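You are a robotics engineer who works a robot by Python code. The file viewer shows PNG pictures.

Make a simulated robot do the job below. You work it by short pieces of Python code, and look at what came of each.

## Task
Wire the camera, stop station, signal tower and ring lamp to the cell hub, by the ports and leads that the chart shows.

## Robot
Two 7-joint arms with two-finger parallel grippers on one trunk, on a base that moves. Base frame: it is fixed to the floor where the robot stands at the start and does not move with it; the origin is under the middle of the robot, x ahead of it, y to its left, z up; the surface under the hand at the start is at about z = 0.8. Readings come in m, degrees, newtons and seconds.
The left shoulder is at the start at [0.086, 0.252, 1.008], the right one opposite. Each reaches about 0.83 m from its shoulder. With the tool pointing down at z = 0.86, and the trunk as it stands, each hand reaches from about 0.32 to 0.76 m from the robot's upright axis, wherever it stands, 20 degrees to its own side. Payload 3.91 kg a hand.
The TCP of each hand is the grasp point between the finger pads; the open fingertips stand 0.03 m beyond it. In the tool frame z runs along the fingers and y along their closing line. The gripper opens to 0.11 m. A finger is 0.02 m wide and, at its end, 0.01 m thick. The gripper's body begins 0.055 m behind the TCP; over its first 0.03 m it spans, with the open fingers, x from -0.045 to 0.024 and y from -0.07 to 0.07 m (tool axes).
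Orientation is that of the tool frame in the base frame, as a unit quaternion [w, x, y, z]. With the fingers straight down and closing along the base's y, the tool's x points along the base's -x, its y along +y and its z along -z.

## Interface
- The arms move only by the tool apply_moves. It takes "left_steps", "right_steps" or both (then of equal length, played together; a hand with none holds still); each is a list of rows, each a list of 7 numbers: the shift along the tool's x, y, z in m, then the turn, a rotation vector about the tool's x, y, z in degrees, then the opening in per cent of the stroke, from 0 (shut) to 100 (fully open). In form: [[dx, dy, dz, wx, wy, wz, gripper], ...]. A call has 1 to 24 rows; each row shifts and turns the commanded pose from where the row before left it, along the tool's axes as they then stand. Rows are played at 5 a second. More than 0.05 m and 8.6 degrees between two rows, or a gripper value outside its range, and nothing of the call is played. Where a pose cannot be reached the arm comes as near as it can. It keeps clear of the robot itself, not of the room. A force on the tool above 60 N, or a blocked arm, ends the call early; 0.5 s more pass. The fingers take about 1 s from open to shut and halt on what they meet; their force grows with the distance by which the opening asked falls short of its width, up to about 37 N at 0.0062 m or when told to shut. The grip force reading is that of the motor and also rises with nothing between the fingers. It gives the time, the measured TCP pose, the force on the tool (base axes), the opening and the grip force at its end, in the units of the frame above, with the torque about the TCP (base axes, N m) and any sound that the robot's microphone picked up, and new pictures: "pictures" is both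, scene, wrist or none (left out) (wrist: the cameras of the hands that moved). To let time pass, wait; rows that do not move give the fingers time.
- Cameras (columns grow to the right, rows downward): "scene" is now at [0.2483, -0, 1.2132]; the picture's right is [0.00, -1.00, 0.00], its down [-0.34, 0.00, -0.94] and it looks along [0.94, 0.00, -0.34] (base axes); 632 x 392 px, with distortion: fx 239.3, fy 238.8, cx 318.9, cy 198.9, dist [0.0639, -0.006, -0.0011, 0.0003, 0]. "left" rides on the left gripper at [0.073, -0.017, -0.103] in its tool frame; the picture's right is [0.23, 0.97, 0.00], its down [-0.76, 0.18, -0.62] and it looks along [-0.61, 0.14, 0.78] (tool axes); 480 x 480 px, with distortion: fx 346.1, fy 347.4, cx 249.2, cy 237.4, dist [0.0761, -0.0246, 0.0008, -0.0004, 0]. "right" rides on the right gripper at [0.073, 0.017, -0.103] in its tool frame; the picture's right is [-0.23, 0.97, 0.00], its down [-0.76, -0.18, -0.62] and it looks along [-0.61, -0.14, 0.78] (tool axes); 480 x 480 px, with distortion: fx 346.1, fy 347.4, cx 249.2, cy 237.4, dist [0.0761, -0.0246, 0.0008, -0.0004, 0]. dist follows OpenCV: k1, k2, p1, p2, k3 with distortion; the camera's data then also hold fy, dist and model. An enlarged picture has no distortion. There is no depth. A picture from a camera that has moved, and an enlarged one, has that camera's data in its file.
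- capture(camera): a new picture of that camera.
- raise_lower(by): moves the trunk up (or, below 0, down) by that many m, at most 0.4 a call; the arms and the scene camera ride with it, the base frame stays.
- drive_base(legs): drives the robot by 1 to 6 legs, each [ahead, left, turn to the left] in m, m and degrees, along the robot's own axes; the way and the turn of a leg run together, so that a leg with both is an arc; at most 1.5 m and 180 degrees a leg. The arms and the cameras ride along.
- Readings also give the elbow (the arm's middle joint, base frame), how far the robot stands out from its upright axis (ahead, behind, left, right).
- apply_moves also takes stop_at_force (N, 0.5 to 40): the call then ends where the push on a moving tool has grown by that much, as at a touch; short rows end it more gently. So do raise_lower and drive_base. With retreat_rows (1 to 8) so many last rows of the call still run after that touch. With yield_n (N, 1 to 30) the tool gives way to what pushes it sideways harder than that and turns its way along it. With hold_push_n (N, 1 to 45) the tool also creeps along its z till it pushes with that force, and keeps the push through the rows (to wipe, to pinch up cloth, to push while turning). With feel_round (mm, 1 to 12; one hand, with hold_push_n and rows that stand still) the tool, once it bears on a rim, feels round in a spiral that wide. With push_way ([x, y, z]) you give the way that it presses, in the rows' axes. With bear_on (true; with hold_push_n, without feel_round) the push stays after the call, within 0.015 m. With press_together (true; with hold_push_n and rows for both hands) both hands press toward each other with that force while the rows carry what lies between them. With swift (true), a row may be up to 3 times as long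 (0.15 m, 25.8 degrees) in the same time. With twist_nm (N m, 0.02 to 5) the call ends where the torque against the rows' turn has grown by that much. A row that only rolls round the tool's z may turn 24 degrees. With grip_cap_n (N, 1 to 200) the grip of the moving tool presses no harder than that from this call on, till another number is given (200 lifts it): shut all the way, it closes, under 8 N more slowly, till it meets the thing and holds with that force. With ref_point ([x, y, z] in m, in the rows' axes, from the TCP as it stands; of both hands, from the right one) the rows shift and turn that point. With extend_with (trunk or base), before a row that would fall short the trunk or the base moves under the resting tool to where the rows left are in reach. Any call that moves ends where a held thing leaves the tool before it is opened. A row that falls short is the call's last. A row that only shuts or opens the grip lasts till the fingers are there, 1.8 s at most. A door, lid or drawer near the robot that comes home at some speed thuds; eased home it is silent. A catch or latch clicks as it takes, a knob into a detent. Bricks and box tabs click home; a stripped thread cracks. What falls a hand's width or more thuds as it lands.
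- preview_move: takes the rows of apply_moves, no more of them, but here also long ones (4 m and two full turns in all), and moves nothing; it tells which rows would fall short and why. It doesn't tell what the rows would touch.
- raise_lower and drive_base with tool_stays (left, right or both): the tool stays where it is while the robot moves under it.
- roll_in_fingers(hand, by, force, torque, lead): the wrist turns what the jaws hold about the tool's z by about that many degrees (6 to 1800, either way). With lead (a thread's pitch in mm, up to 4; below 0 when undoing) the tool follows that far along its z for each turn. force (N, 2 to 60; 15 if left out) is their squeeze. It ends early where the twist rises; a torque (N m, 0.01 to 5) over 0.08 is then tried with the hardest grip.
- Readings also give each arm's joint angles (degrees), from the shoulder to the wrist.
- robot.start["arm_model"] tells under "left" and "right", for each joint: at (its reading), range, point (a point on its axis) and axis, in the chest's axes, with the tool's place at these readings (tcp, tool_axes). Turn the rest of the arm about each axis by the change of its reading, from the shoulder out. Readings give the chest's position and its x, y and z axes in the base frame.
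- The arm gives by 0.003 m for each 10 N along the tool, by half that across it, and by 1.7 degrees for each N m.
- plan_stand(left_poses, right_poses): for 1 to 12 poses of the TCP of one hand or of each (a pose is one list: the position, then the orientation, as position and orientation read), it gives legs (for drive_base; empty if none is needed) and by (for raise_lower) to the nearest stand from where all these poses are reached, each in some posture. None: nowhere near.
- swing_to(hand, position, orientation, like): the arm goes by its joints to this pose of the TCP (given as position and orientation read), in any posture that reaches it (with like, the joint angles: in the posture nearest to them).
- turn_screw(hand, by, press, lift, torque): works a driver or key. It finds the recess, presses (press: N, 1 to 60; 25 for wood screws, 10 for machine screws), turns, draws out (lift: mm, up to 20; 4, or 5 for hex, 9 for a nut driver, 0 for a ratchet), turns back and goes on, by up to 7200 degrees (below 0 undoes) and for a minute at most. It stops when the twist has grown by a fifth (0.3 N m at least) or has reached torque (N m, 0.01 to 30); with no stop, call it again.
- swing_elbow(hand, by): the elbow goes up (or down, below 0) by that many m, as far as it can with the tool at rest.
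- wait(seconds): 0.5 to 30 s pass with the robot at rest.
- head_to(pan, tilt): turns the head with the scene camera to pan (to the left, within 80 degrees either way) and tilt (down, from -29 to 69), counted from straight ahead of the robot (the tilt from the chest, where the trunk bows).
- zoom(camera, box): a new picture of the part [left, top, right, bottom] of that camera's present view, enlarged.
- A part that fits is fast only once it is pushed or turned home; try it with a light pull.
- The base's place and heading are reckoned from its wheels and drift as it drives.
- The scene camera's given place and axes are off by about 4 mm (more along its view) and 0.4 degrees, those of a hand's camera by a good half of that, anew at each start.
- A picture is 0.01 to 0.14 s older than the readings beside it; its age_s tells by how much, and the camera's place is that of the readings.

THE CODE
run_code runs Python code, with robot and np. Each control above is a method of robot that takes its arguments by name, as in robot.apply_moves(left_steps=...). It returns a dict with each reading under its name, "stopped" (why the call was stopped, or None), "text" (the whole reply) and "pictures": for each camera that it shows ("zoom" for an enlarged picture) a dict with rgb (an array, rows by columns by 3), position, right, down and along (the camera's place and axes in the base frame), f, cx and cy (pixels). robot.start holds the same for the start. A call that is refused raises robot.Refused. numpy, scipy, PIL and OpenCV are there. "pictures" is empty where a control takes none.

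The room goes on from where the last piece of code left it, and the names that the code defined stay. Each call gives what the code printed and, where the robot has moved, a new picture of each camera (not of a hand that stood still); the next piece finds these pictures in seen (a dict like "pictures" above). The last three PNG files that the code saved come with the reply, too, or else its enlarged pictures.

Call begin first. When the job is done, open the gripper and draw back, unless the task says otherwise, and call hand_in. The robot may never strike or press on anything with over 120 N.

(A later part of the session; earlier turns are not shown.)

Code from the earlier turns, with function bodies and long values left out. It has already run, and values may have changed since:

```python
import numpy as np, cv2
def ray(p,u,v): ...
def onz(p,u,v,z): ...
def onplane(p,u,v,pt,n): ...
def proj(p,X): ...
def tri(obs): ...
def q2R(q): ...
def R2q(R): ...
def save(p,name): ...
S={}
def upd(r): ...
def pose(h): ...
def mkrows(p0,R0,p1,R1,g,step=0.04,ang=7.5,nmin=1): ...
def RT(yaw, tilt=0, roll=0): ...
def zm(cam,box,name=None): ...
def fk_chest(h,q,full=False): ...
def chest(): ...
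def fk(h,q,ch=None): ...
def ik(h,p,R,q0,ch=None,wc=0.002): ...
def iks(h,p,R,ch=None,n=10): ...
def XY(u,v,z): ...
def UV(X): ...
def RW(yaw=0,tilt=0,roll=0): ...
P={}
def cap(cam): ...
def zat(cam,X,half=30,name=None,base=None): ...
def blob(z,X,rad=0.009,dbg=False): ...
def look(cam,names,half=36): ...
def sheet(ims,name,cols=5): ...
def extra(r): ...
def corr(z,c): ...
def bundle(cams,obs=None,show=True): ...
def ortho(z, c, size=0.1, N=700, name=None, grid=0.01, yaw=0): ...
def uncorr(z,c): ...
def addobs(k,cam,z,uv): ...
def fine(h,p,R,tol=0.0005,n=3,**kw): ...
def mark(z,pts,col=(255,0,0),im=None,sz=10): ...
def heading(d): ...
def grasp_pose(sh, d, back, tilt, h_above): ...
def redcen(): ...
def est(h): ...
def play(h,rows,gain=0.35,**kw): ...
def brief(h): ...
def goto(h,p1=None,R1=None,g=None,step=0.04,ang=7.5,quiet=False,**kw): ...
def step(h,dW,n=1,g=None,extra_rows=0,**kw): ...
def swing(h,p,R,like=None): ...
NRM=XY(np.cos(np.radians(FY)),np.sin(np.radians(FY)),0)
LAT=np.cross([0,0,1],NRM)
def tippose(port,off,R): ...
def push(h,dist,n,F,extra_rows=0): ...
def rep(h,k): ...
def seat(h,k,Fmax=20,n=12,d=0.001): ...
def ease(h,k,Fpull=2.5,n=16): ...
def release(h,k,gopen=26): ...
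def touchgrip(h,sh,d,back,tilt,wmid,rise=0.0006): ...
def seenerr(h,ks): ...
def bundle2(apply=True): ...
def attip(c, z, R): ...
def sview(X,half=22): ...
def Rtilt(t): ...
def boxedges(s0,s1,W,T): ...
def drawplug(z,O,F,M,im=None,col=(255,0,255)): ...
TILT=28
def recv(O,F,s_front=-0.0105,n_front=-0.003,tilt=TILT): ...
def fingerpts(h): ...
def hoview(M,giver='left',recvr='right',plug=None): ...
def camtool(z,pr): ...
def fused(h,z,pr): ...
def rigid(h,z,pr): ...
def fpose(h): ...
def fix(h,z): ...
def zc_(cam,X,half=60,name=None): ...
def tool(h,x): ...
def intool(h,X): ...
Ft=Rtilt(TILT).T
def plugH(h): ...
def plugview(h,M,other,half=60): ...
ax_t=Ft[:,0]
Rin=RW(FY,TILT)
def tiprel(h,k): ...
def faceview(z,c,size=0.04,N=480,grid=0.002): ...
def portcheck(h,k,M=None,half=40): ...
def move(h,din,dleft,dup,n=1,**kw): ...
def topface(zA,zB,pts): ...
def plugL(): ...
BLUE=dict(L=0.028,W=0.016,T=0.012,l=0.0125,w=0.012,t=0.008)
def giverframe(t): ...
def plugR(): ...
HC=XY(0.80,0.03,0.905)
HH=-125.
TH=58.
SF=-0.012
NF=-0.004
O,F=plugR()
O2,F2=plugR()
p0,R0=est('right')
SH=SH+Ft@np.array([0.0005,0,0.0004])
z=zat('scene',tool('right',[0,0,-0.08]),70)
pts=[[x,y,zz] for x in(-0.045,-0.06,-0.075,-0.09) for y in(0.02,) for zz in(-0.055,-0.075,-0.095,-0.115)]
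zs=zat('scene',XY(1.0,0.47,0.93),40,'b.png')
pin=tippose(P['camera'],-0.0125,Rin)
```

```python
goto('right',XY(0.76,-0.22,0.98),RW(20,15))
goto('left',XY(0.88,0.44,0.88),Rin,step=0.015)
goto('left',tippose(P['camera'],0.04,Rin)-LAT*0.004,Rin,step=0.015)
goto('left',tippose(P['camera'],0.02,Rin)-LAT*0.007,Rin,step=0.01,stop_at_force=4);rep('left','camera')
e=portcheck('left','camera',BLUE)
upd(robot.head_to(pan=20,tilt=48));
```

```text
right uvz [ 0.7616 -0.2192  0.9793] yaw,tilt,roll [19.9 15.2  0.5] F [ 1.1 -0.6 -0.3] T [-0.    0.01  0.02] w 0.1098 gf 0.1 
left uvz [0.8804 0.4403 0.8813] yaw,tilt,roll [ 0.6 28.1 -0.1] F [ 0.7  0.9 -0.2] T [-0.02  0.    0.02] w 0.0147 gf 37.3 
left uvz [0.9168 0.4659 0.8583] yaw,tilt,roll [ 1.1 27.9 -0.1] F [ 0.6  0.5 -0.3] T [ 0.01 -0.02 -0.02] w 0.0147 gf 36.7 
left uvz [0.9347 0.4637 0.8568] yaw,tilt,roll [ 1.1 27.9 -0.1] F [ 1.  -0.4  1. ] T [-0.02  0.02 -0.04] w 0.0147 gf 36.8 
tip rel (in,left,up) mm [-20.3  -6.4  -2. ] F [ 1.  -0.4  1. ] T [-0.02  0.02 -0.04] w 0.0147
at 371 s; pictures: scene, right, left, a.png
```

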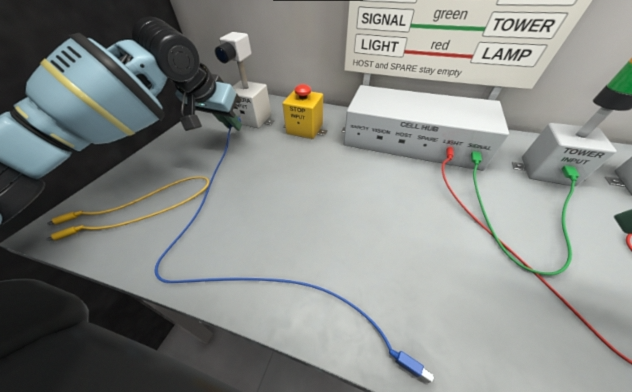

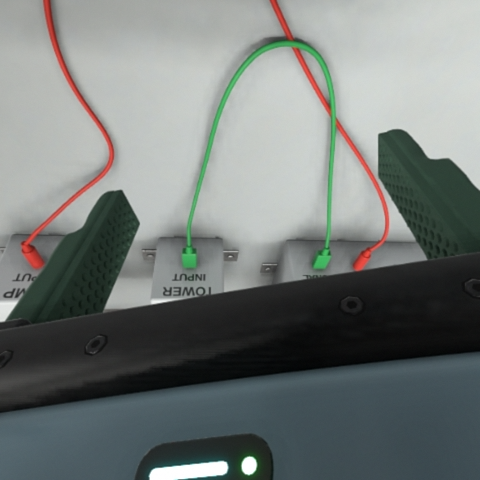

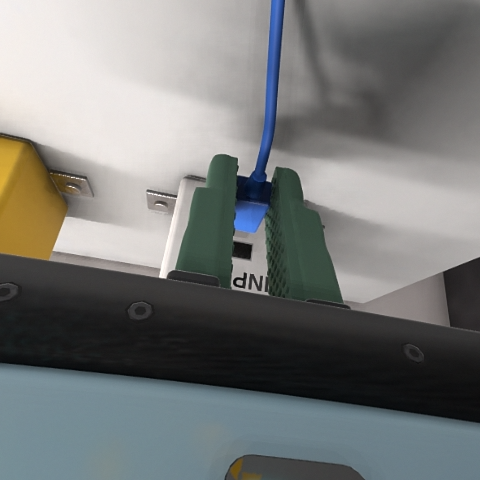

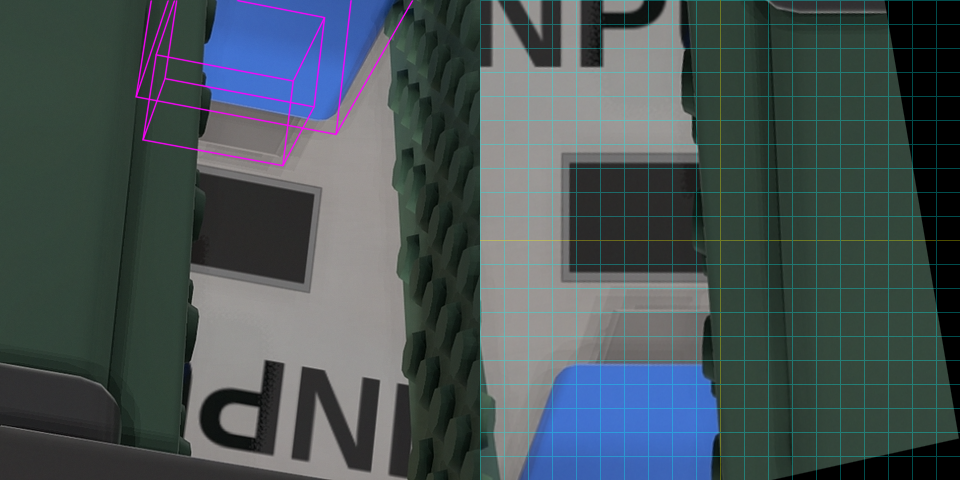

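```python
move('left',10,6.05,2.1,n=2,extra_rows=1);rep('left','camera')
e=portcheck('left','camera',BLUE)
z=zat('scene',P['camera']-NRM*0.015,20,'b.png')
```

```text
left uvz [0.9461 0.4701 0.8608] yaw,tilt,roll [ 1.1 28.1 -0.1] F [0.4 0.7 0.1] T [-0.02  0.07 -0.02] w 0.0147 gf 37.2 
tip rel (in,left,up) mm [-9.7 -0.2  1.8] F [0.4 0.7 0.1] T [-0.02  0.07 -0.02] w 0.0147
at 372 s; pictures: scene, left, a.png, b.png
```

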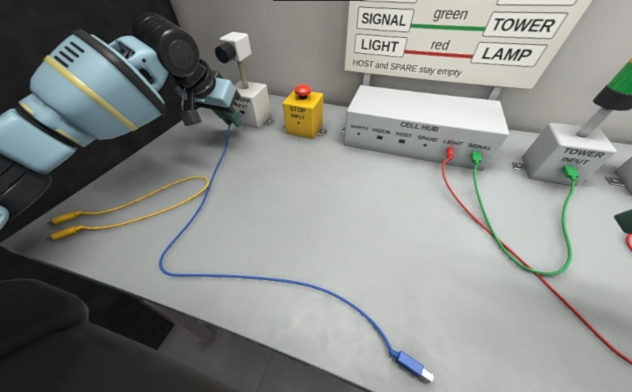

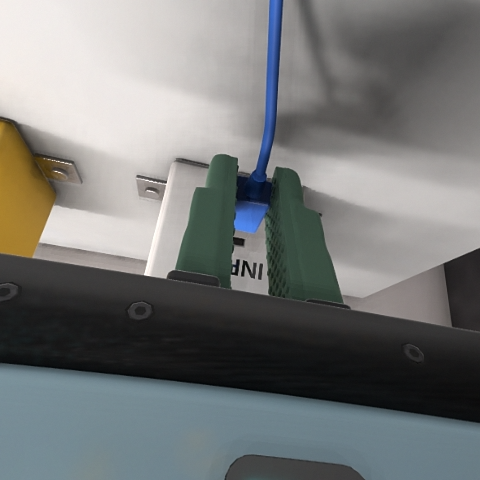

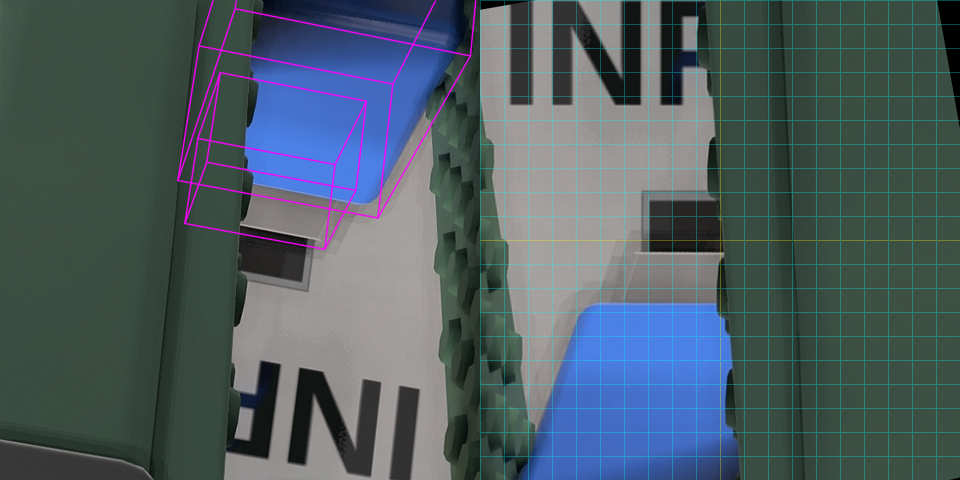

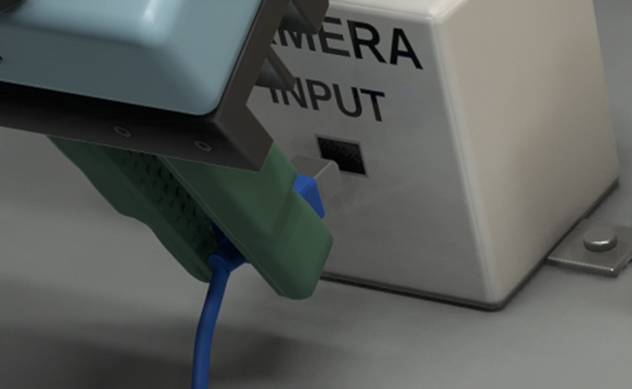

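```python
move('left',6,-0.5,-0.9,n=2,extra_rows=1,stop_at_force=4);rep('left','camera')
e=portcheck('left','camera',BLUE)
z=zat('scene',P['camera']-NRM*0.01,16,'b.png')
```

```text
left uvz [0.9501 0.47   0.8594] yaw,tilt,roll [ 1.1 27.9  0. ] F [-0.7  0.3  0.9] T [0.02 0.02 0.01] w 0.0147 gf 37.6 
tip rel (in,left,up) mm [-5.5 -0.6  0.7] F [-0.7  0.3  0.9] T [0.02 0.02 0.01] w 0.0147
at 373 s; pictures: scene, left, a.png, b.png
```

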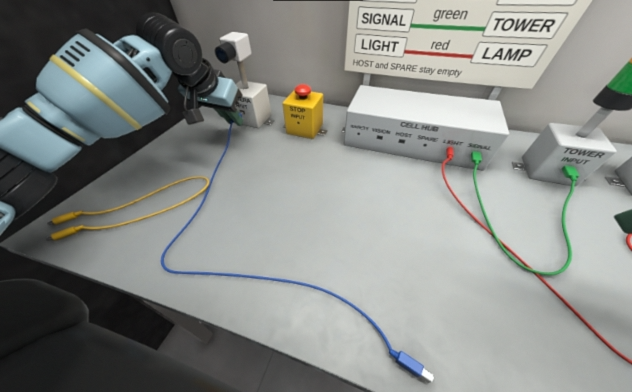

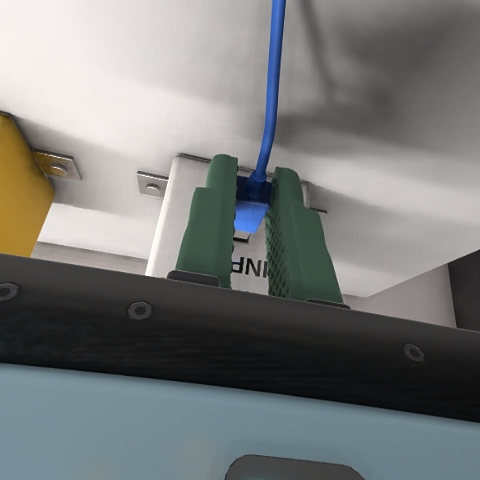

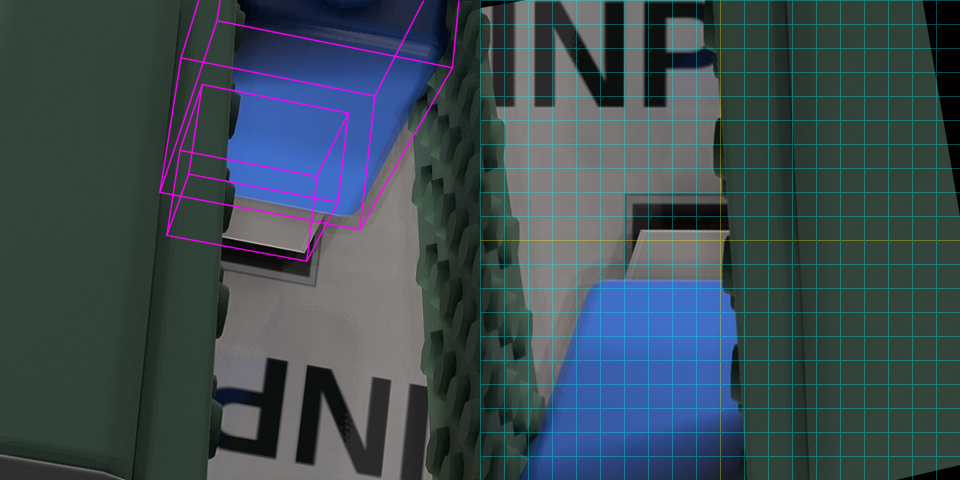

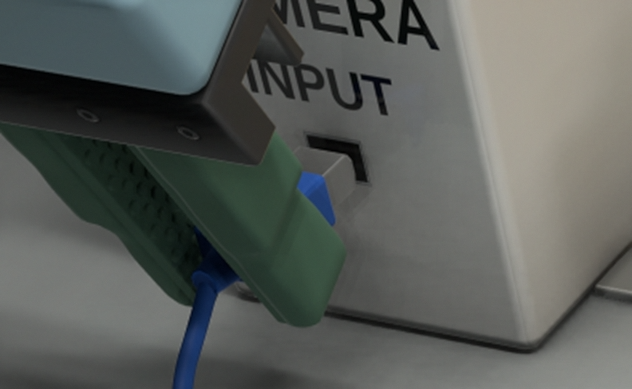

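```python
move('left',1,0.5,-0.5,extra_rows=1,stop_at_force=4)
r=push('left',0.015,22,6);rep('left','camera')
e=portcheck('left','camera',BLUE)
z=zat('scene',P['camera']-NRM*0.01,16,'b.png')
```

```text
left uvz [0.9513 0.4703 0.8596] yaw,tilt,roll [ 1.  27.9 -0.1] F [0.3 0.3 0.1] T [-0.01 -0.   -0.03] w 0.0147 gf 37.5 
  !! stopped in row 18 (left hand): the force on the tool changed by as much as was asked; the commanded pose now lies on the row's line, as far along as the tool got
tip rel (in,left,up) mm [ 6.3 -0.3  0.1] F [-1.8  0.8  0. ] T [0.04 0.04 0.03] w 0.0147
at 377 s; pictures: scene, left, a.png, b.png
```

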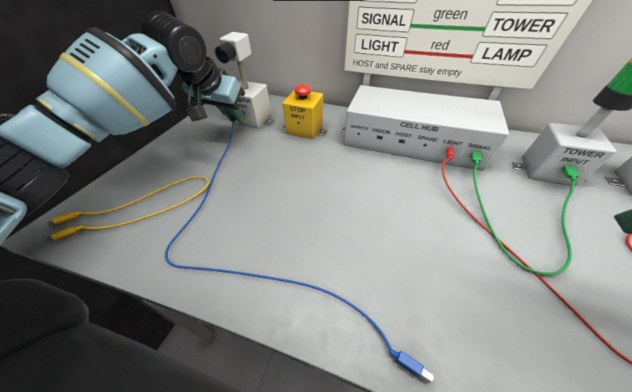

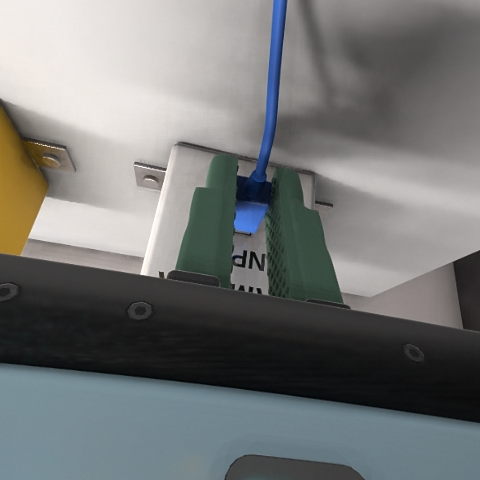

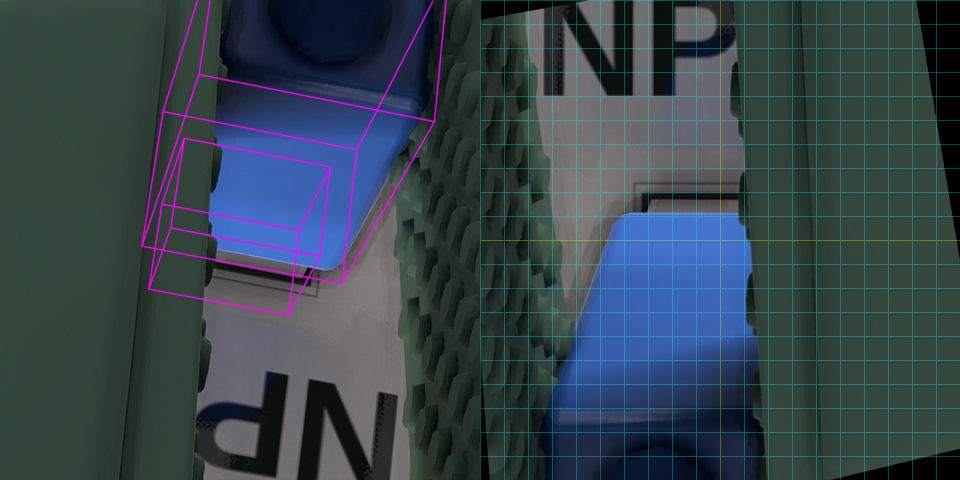

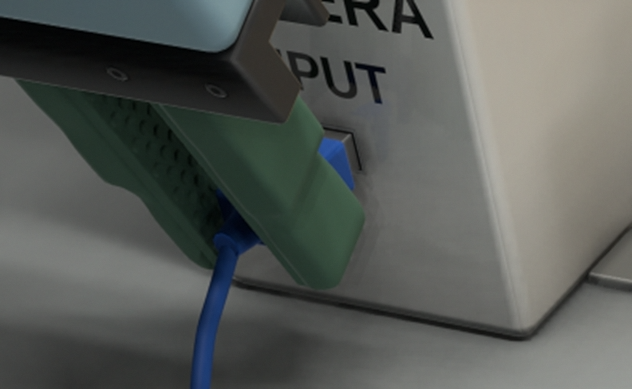

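```python
seat('left','camera',19,n=18)
e=portcheck('left','camera',BLUE)
z=zat('scene',P['camera']+[0,0,0.07],45,'b.png')
```

```text
tip rel (in,left,up) mm [ 5.8 -0.8  0.5] F [-4.2  1.5 -0.5] T [0.04 0.05 0.06] w 0.0147
tip rel (in,left,up) mm [ 5.8 -0.7  0.5] F [-3.5  1.5 -0.9] T [0.04 0.06 0.08] w 0.0147
tip rel (in,left,up) mm [ 6.2 -0.4  0.2] F [-7.9 -0.2 -0.6] T [-0.04  0.18 -0.02] w 0.0147
tip rel (in,left,up) mm [ 6.3 -0.5  0.1] F [-8.8 -0.6  0.3] T [ 0.03  0.17 -0.02] w 0.0147
tip rel (in,left,up) mm [ 7.  -0.4  1.2] F [-9.7  1.  -0.6] T [ 0.03  0.16 -0.01] w 0.0147
tip rel (in,left,up) mm [ 7.4 -0.4  1.1] F [-12.8  -0.3  -0.2] T [ 0.    0.26 -0.01] w 0.0147
  !! heard: snap
tip rel (in,left,up) mm [10.8 -1.   0.2] F [-8.5  0.8  0.5] T [-0.01  0.16  0.01] w 0.0147
tip rel (in,left,up) mm [11.5 -1.   0.1] F [-9.   0.1 -0.7] T [0.02 0.15 0.03] w 0.0147
tip rel (in,left,up) mm [11.8 -0.8  0. ] F [-11.6  -1.5   0.2] T [-0.02  0.2  -0.03] w 0.0147
tip rel (in,left,up) mm [12.1 -0.2  0.2] F [-11.8  -1.    0.6] T [-0.02  0.19  0.  ] w 0.0147
tip rel (in,left,up) mm [12.1 -0.5 -0.2] F [-15.7  -0.2   0.3] T [-0.02  0.27  0.02] w 0.0147
tip rel (in,left,up) mm [11.5 -0.2 -0.1] F [-18.5  -1.6   0.4] T [-0.01  0.35  0.01] w 0.0147
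tip rel (in,left,up) mm [11.2  0.1  0.3] F [-20.8  -1.1  -1.3] T [-0.06  0.37  0.  ] w 0.0147
at 387 s; pictures: scene, left, a.png, b.png
```

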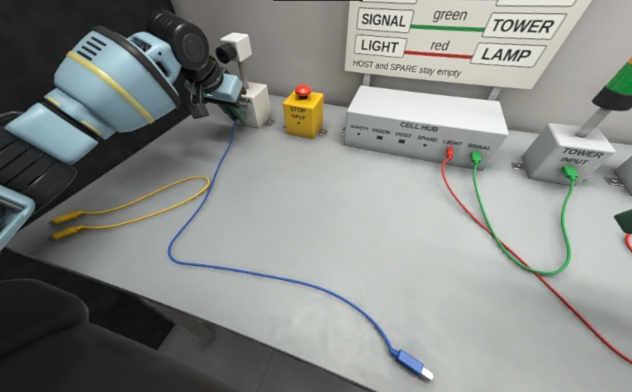

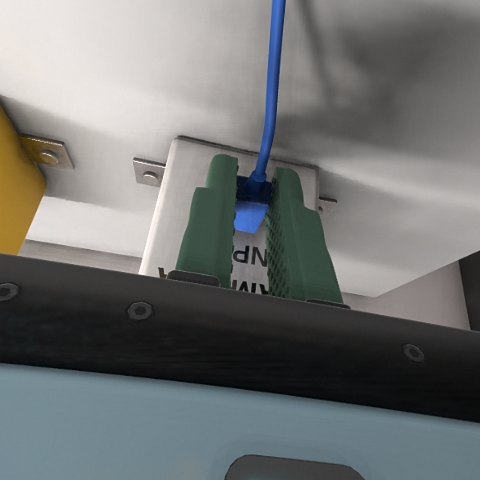

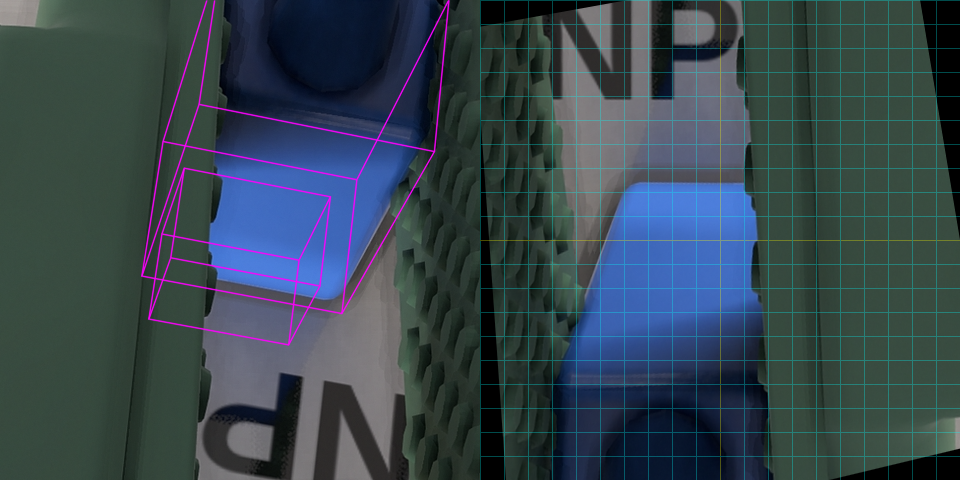

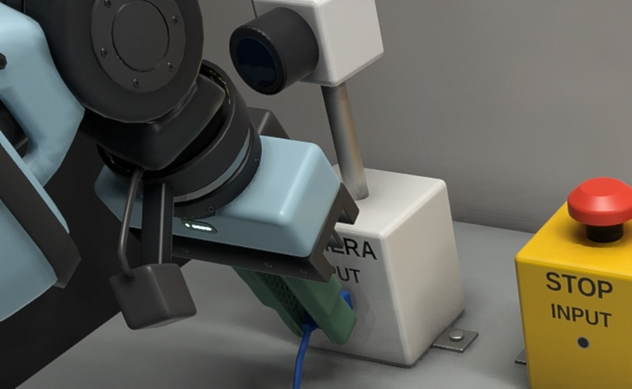

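```python
ease('left','camera',2.0)
def release(h,k,gopen=26):
    for i in range(3):
        F=UV(S[h+'_force'])
        if np.abs(F).max()<1.3: break
        step(h,np.clip(F*np.array([0.00033,0.00025,0.00025]),-0.002,0.002),extra_rows=2)
    step(h,[0,0,0],g=gopen,extra_rows=2)
    step(h,[-0.028,0,0.028],n=4)
release('left','camera',30)
step('left',[-0.04,0,0.012],n=2,g=80)
z=zat('left',P['camera']-NRM*0.015,60,'a.png')
goto('left',XY(0.80,0.38,0.97),RW(0,20))
sc=cap('scene')
a=onz(sc,433,379,0.808);b=onz(sc,393,352,0.808);print(UV(a),UV(b),heading(a-b))
bm=(a+b)/2
goto('right',XY(0.665,-0.06,0.90),RW(30,0),g=100)
goto('right',bm*[1,1,0]+XY(0.045,-0.02,0.89),RW(10,-5),g=100)
zA=zc_('right',bm,70)
goto('right',bm*[1,1,0]+XY(0.0,-0.02,0.875),RW(heading(a-b)+180,8),g=40)
zB=zc_('right',bm,70)
save(np.hstack([zA['rgb'],zB['rgb']]),'b.png');print(S['right_joint angles'])
```

```text
tip rel (in,left,up) mm [11.5 -0.9  1.1] F [-15.   -0.3  -0.7] T [-0.01  0.35  0.03] w 0.0147
tip rel (in,left,up) mm [11.1 -0.2  0.5] F [-9.7  0.6  0.4] T [0.01 0.16 0.03] w 0.0147
tip rel (in,left,up) mm [12.5 -0.8  0.5] F [-2.6 -1.   0.5] T [-0.01  0.16 -0.01] w 0.0147
tip rel (in,left,up) mm [12.6 -0.9 -0. ] F [-0.4 -0.4 -0.3] T [ 0.01  0.07 -0.01] w 0.0147
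tip rel (in,left,up) mm [12.7 -0.9  0.1] F [ 0.4 -0.2 -0.3] T [0.01 0.03 0.02] w 0.0147
tip rel (in,left,up) mm [11.9 -0.6  0.7] F [1.8 1.2 0.4] T [-0.    0.01  0.01] w 0.0147
tip rel (in,left,up) mm [12.7 -0.3  0.8] F [ 5.9 -1.   0.1] T [ 0.03 -0.09  0.  ] w 0.0147
left uvz [0.9684 0.4706 0.8586] yaw,tilt,roll [ 0.6 28.   0.2] F [1.1 0.3 0.1] T [-0.01 -0.06 -0.03] w 0.0147 gf 37.0 
left uvz [0.9685 0.4705 0.8586] yaw,tilt,roll [ 0.6 28.   0.2] F [-0.1  0.5 -0.7] T [0.01 0.04 0.01] w 0.0328 gf 0.1 
left uvz [0.939  0.4696 0.887 ] yaw,tilt,roll [ 0.6 28.   0.2] F [0.2 0.1 0. ] T [ 0.01 -0.01  0.01] w 0.0328 gf 0.0 
left uvz [0.9002 0.47   0.9009] yaw,tilt,roll [ 0.6 28.   0.2] F [-0.3  1.4  0.4] T [0.05 0.01 0.  ] w 0.0883 gf 0.0 
left uvz [0.7986 0.3788 0.9689] yaw,tilt,roll [ 0.2 20.1  0.2] F [-0.8  0.5  0.4] T [-0.01 -0.01 -0.02] w 0.0883 gf 0.1 
[ 0.5808 -0.0384  0.808 ] [0.5912 0.0087 0.808 ] -102.37048346591438
right uvz [ 0.6641 -0.0606  0.9015] yaw,tilt,roll [30.3  0.1  0.1] F [-0.4 -0.5  0.3] T [ 0.   -0.01  0.01] w 0.1098 gf 0.1 
right uvz [ 0.6326 -0.0335  0.8885] yaw,tilt,roll [ 9.8 -5.1 -0. ] F [ 0.2 -0.  -0.9] T [0.01 0.01 0.02] w 0.1098 gf 0.1 
right uvz [ 0.5847 -0.0371  0.8763] yaw,tilt,roll [78.   8.2  0.3] F [-0.   0.3 -0.4] T [-0.02  0.   -0.02] w 0.0441 gf 0.1 
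[135.3, 33.9, -87.4, 140.6, 98.1, -81.3, 28.8]
at 402 s; pictures: scene, right, left, a.png, b.png
```

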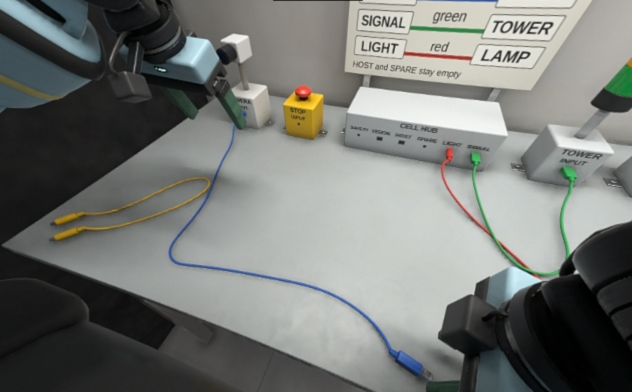

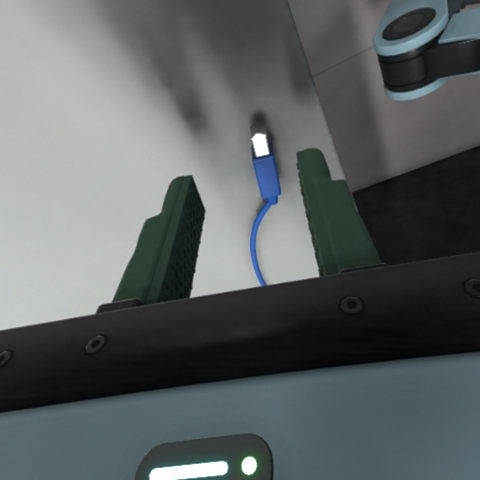

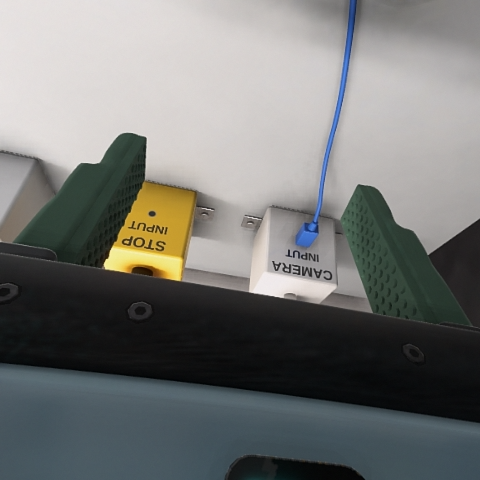

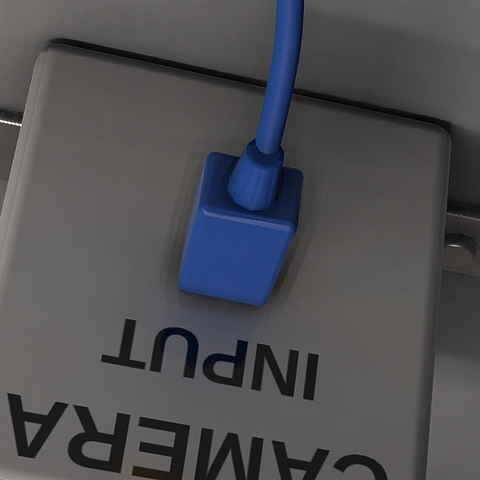

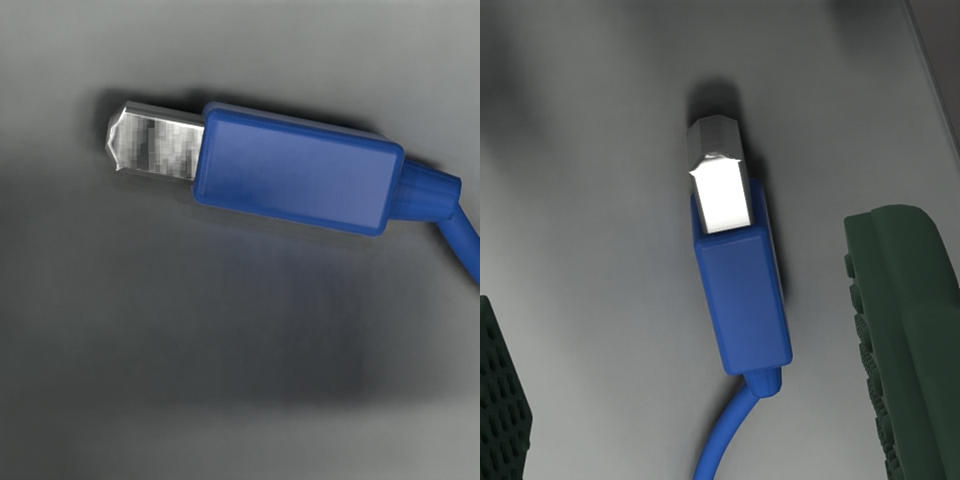

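```python
Q,dv=topface(zA,zB,[((383,238),(246,377)),((191,201),(214,241)),((208,105),(289,226)),((405,144),(313,363))])
dv[2]=0;dv/=np.linalg.norm(dv);hd=heading(dv)
shg=(Q[1]+Q[2])/2;Og=shg.copy();Og[2]=Q[:,2].mean()-0.0075
Fg=np.stack([dv,[0,0,1.],np.cross(dv,[0,0,1.])],1)
GT=7
Rg=RW(hd+180,GT)
c=shg-dv*0.0086;c[2]=0.808
pg=c-Rg@np.array([-0.01,0,0.03])
print(ik('right',pg,Rg,np.array(S['right_joint angles'])))
goto('right',pg+[0,0,0.02],Rg,g=25)
goto('right',pg,Rg,step=0.006,stop_at_force=3)
z=zc_('right',Og-dv*0.008,60);save(mark(z,fingerpts('right'),im=drawplug(z,Og,Fg,BLUE)),'a.png')
fp=(fingerpts('right')-Og)@Fg;print((fp*1000).round(1).tolist(),S['right_joint angles'])
```

```text
[0.5937 0.0055 0.8121] [0.0001, 0.0001]
[ 0.5873 -0.0219  0.8123] [0.0002, 0.0002]
[ 0.5757 -0.0193  0.8125] [0.0001, 0.0001]
[0.5821 0.0077 0.8123] [0.0001, 0.0001]
len 0.027946358311856545 wid 0.01185113327772547 heading -103.17254760013628 pitch 0.4052252866691047 roll -0.8089360401308922
(array([128.4985,  30.312 , -89.9772, 141.1534,  89.3035, -82.9723,  33.8762]), np.float64(3.151151014426362e-05), np.float64(2.84662428331913))
right uvz [ 0.581  -0.0259  0.8576] yaw,tilt,roll [76.7  7.   0.3] F [-0.1  0.8 -0.3] T [ 0.03 -0.01 -0.01] w 0.0272 gf 0.1 
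right uvz [ 0.5817 -0.0248  0.8367] yaw,tilt,roll [77.   7.1  0.2] F [ 0.8 -0.4 -0.6] T [-0.   -0.02  0.  ] w 0.0272 gf 0.0 
[[-10.2, 3.3, -15.3], [-10.1, 3.3, 13.5], [9.7, 0.8, -15.3], [9.7, 0.9, 13.5]] [131.3, 30.3, -92.4, 140.8, 90.2, -80.3, 33.4]
at 404 s; pictures: scene, right, a.png
```

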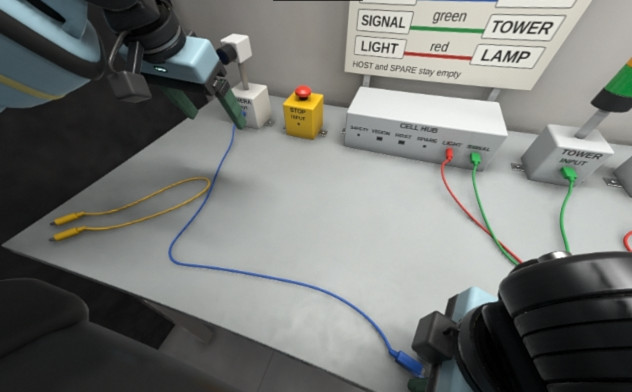

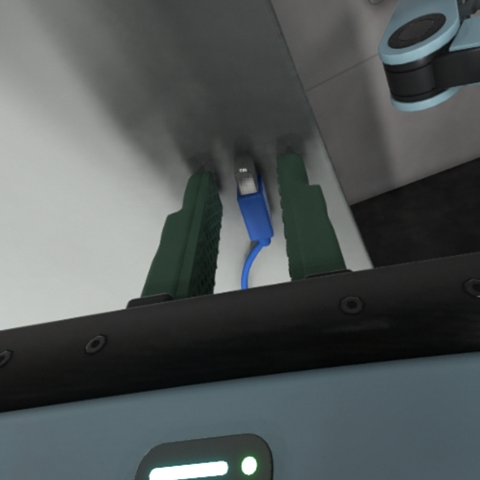

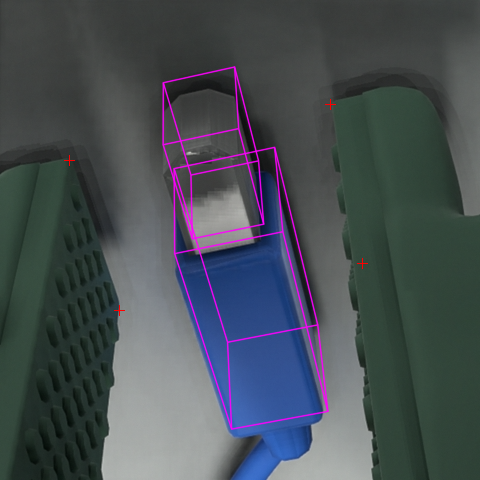

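```python
Og=Og+[0,0,0.0017]
step('right',UV(Fg@np.array([0.001,-0.0012,0.0005])),extra_rows=1,stop_at_force=3)
step('right',[0,0,0],g=14,extra_rows=1)
step('right',[0,0,0],g=0,extra_rows=3)
FGt=giverframe(GT);PG=intool('right',Og);print(PG);PG[1]=0
z=zc_('right',Og-dv*0.008,60);im1=drawplug(z,*plugR(),BLUE)
assert S['right_width']>0.009
step('right',[0.005,0,0.035],n=3)
goto('right',XY(0.70,0.0,0.90),RW(70,GT,10),step=0.015,ang=5)
Rr=RW(HH+180,GT,90-TH)
goto('right',HC-Rr@PG,Rr,step=0.015,ang=5)
upd(robot.head_to(pan=10,tilt=42))
O,F=plugR();z=zc_('right',O-F[:,0]*0.008,60)
save(np.hstack([im1,drawplug(z,O,F,BLUE)]),'a.png')
```

```text
right uvz [ 0.5796 -0.0254  0.836 ] yaw,tilt,roll [77.   7.1  0.2] F [-0.2  0.2  0.7] T [0.   0.   0.02] w 0.0272 gf 0.1 
right uvz [ 0.5795 -0.0253  0.836 ] yaw,tilt,roll [77.   7.1  0.2] F [0.3 0.1 0.5] T [-0.03 -0.01 -0.01] w 0.0155 gf 0.1 
right uvz [ 0.5796 -0.0253  0.8361] yaw,tilt,roll [77.   7.1  0.2] F [-0.1 -0.4  0.8] T [ 0.01 -0.01 -0.04] w 0.0106 gf 37.2 
[-0.0003 -0.0008  0.0292]
right uvz [ 0.584  -0.0239  0.8715] yaw,tilt,roll [77.   7.1  0.2] F [ 1.  -1.1 -0.3] T [ 0.05 -0.01  0.03] w 0.0106 gf 37.2 
right uvz [ 0.7011 -0.0013  0.9003] yaw,tilt,roll [70.   7.   9.8] F [-0.7  0.3  0.4] T [-0.01 -0.    0.  ] w 0.0106 gf 36.7 
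right uvz [0.8089 0.0186 0.9302] yaw,tilt,roll [54.9  5.8 31.9] F [-0.3 -0.3 -0.3] T [-0.03 -0.01  0.  ] w 0.0106 gf 36.5
at 413 s; pictures: scene, right, a.png
```

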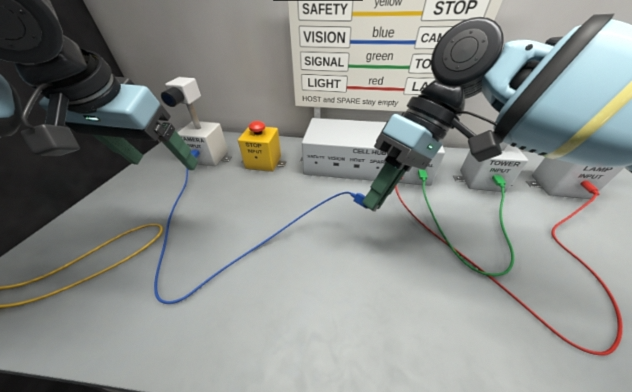

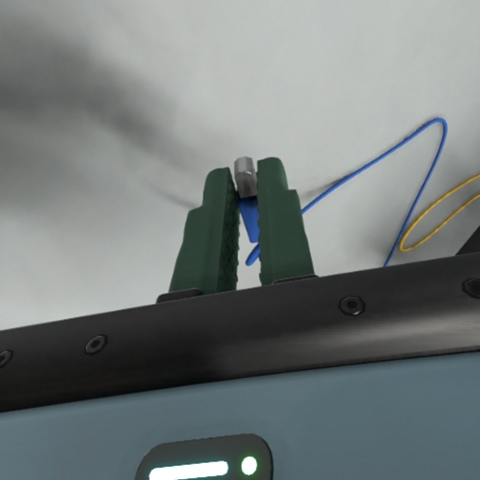

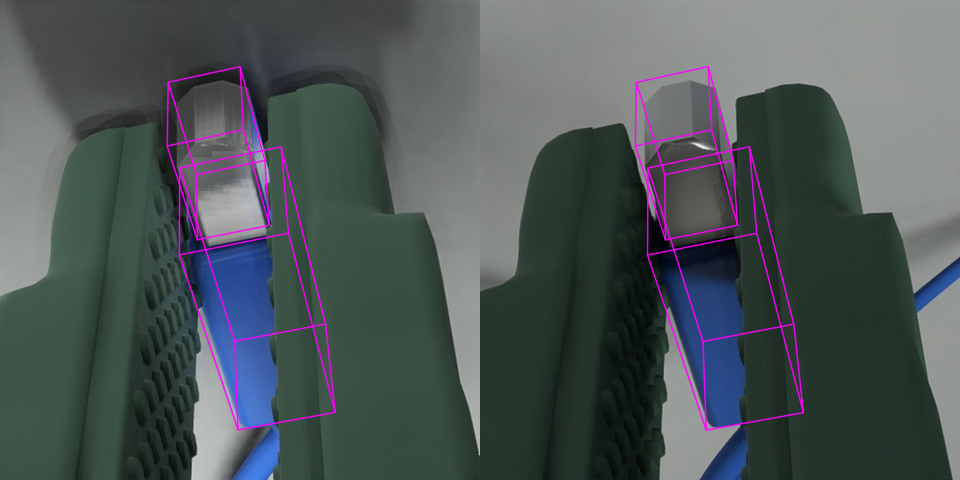

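```python
PG=PG+FGt@np.array([-0.0006,0,0])
O,F=plugR();pr,Rl=recv(O,F,SF,NF)
goto('left',XY(0.78,0.28,0.99),RW(-65,20,20),g=32)
goto('left',pr+F@np.array([-0.05,0,0.07])+[0,0,0.03],Rl)
goto('left',pr+F@np.array([-0.015,0,0.035]),Rl,step=0.015)
O,F=plugR();pr,Rl=recv(O+F[:,1]*0.0005,F,SF,NF)
goto('left',pr+F@np.array([-0.007,0,0.010]),Rl,step=0.008,stop_at_force=3)
zr1,zl1=hoview(BLUE,'right','left',plugR)
```

```text
left uvz [0.78   0.2796 0.9902] yaw,tilt,roll [-65.2  18.8  20.2] F [ 0.4 -0.1  0.1] T [ 0.   -0.01 -0.02] w 0.0352 gf 0.0 
left uvz [0.7881 0.144  0.9816] yaw,tilt,roll [-124.3   14.4   58.6] F [ 0.5 -0.2  0.3] T [ 0.01 -0.07 -0.02] w 0.0352 gf 0.1 
left uvz [0.7931 0.0969 0.9336] yaw,tilt,roll [-124.6   14.5   58.1] F [-0.1  0.6  0.1] T [0.01 0.   0.01] w 0.0352 gf 0.0 
left uvz [0.8032 0.0786 0.9202] yaw,tilt,roll [-125.1   14.3   58. ] F [-0.7  0.1  0. ] T [-0.01 -0.    0.  ] w 0.0352 gf 0.2 
recv finger corners in plug frame mm [[-17.8, -18.2, 7.4], [-17.7, 18.6, 7.2], [-35.4, -18.2, -2.0], [-35.4, 18.6, -2.2]]
at 420 s; pictures: scene, left, a.png
```

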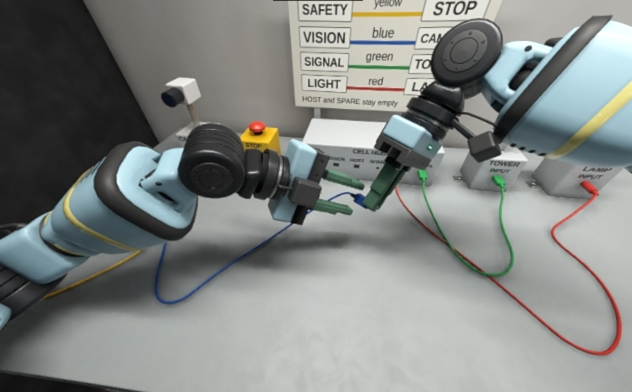

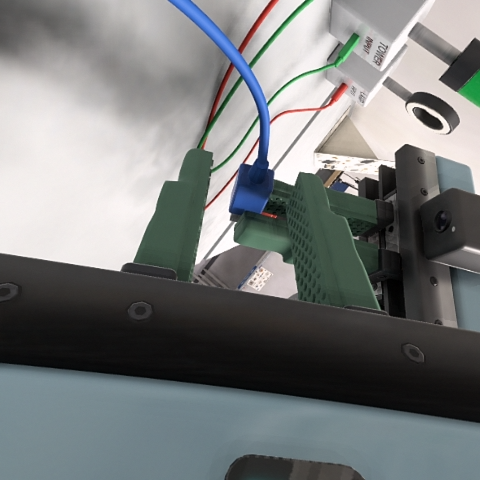

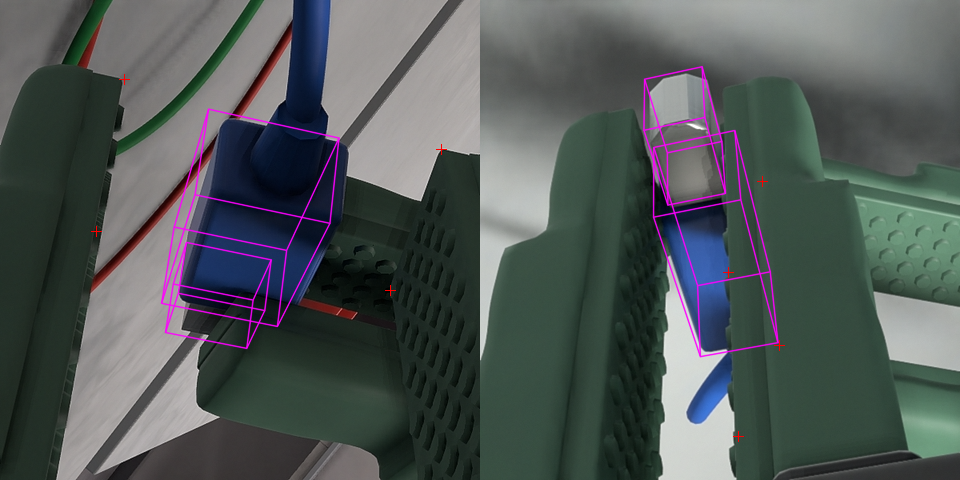

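```python
O,F=plugR()
step('left',UV(F@np.array([0.0,0.0012,-0.0112])),n=4,stop_at_force=3)
assert not S['stopped']
step('left',UV(F@np.array([0.006,0,0])),n=4,stop_at_force=3,g=22)
zr1,zl1=hoview(BLUE,'right','left',plugR)
z=zat('scene',O,25,'b.png')
```

```text
left uvz [0.8131 0.073  0.9146] yaw,tilt,roll [-125.1   14.3   58. ] F [0.7 0.2 0.3] T [0.   0.02 0.03] w 0.0352 gf 0.1 
left uvz [0.8089 0.0684 0.9154] yaw,tilt,roll [-125.1   14.3   58. ] F [-1.   0.3  0.2] T [-0.    0.04 -0.01] w 0.0243 gf 0.1 
recv finger corners in plug frame mm [[-13.0, -12.0, -4.7], [-12.9, 13.9, -4.8], [-30.6, -12.1, -14.1], [-30.6, 13.8, -14.2]]
at 423 s; pictures: scene, left, a.png, b.png
```

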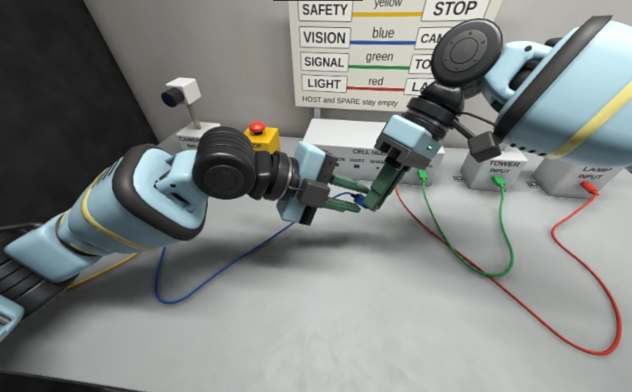

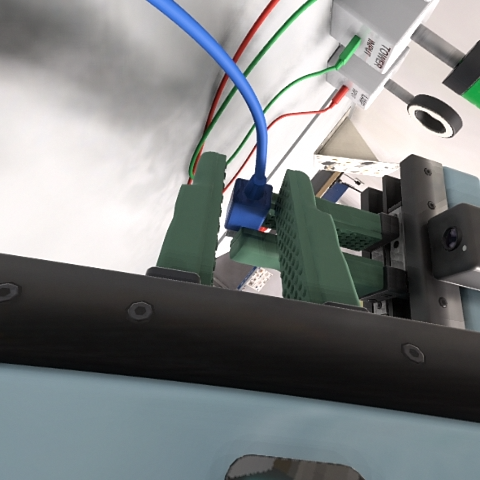

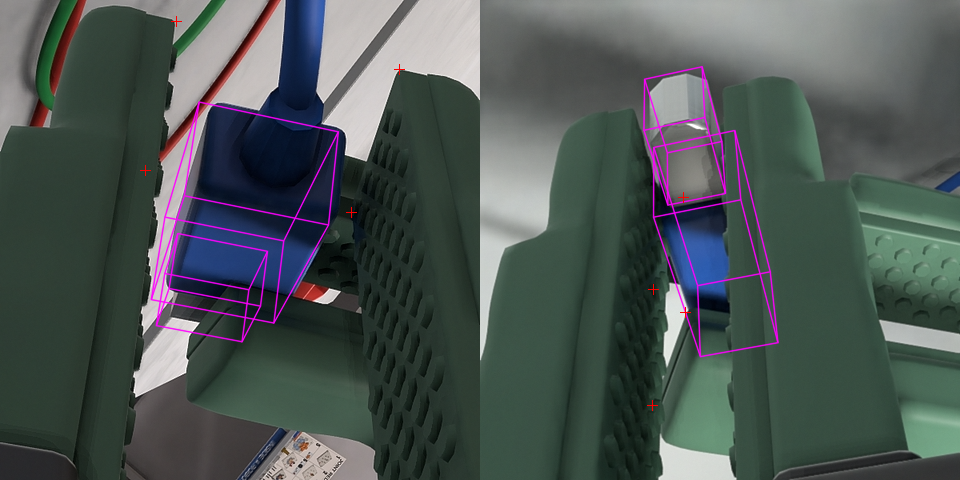

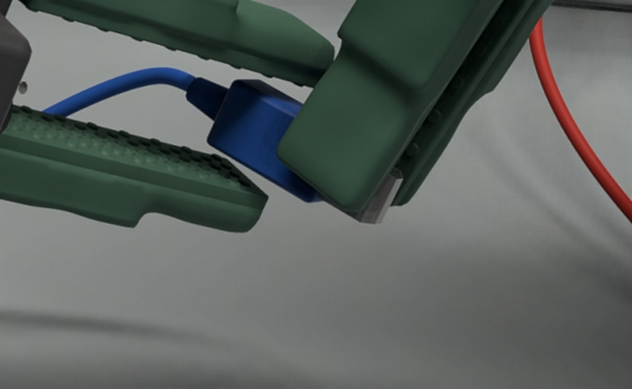

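```python
step('left',UV(F@np.array([0.0015,0,0.0003])),n=2,extra_rows=1,stop_at_force=3)
step('left',[0,0,0],g=17,extra_rows=1)
step('left',[0,0,0],g=0,extra_rows=3);brief('right')
O2,F2=plugR();SH=intool('left',O2);print(SH,fpose('left')[1].T@F2);SH[1]=0
assert S['left_width']>0.012
step('right',[0,0,0],g=22,extra_rows=2)
step('right',UV(F@np.array([0.014,0.005,0])),n=3,stop_at_force=4)
step('right',UV(F@np.array([-0.004,0.035,0])),n=3,g=70)
p0,R0=est('right');goto('right',p0+F@np.array([-0.025,0.02,0]),RW(HH+180,0,90-TH))
z1,z2=plugview('left',BLUE,'right')
```

```text
left uvz [0.8078 0.0684 0.9145] yaw,tilt,roll [-125.1   14.3   58. ] F [ 0.4 -0.5 -0.2] T [0.   0.   0.01] w 0.0243 gf 0.0 
left uvz [0.8072 0.0662 0.9151] yaw,tilt,roll [-125.1   14.3   58. ] F [ 0.6 -0.3 -0.4] T [0.   0.02 0.  ] w 0.0183 gf 0.0 
left uvz [0.8073 0.0661 0.9153] yaw,tilt,roll [-124.8   14.3   58.2] F [-0.1  0.6  0.2] T [-0.02 -0.02  0.04] w 0.0146 gf 37.0 
right uvz [0.809  0.0188 0.9297] yaw,tilt,roll [55.1  5.9 31.8] F [-1.2 -0.5 -1. ] T [-0.04 -0.    0.03] w 0.0106 gf 36.8 
[-0.0211 -0.0021  0.0303] [[-0.8841 -0.0024 -0.4673]
 [-0.0009  1.     -0.0035]
 [ 0.4673 -0.0027 -0.8841]]
right uvz [0.809  0.0188 0.9297] yaw,tilt,roll [54.9  5.8 31.6] F [ 0.9  0.1 -0.3] T [ 0.01 -0.03  0.03] w 0.0247 gf 0.1 
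right uvz [0.8046 0.0039 0.9331] yaw,tilt,roll [55.   6.  31.6] F [-0.7 -0.1  0.2] T [ 0.02 -0.   -0.01] w 0.0247 gf 0.2 
right uvz [ 0.8212 -0.0032  0.9645] yaw,tilt,roll [54.9  5.9 31.8] F [-0.2 -0.2 -0.4] T [-0.01 -0.01 -0.01] w 0.0773 gf 0.0 
right uvz [0.8453 0.0119 0.9801] yaw,tilt,roll [55.   0.2 32.2] F [ 1.2  0.3 -0.6] T [-0.02 -0.02  0.02] w 0.0773 gf 0.1
at 429 s; pictures: scene, right, left, a.png
```

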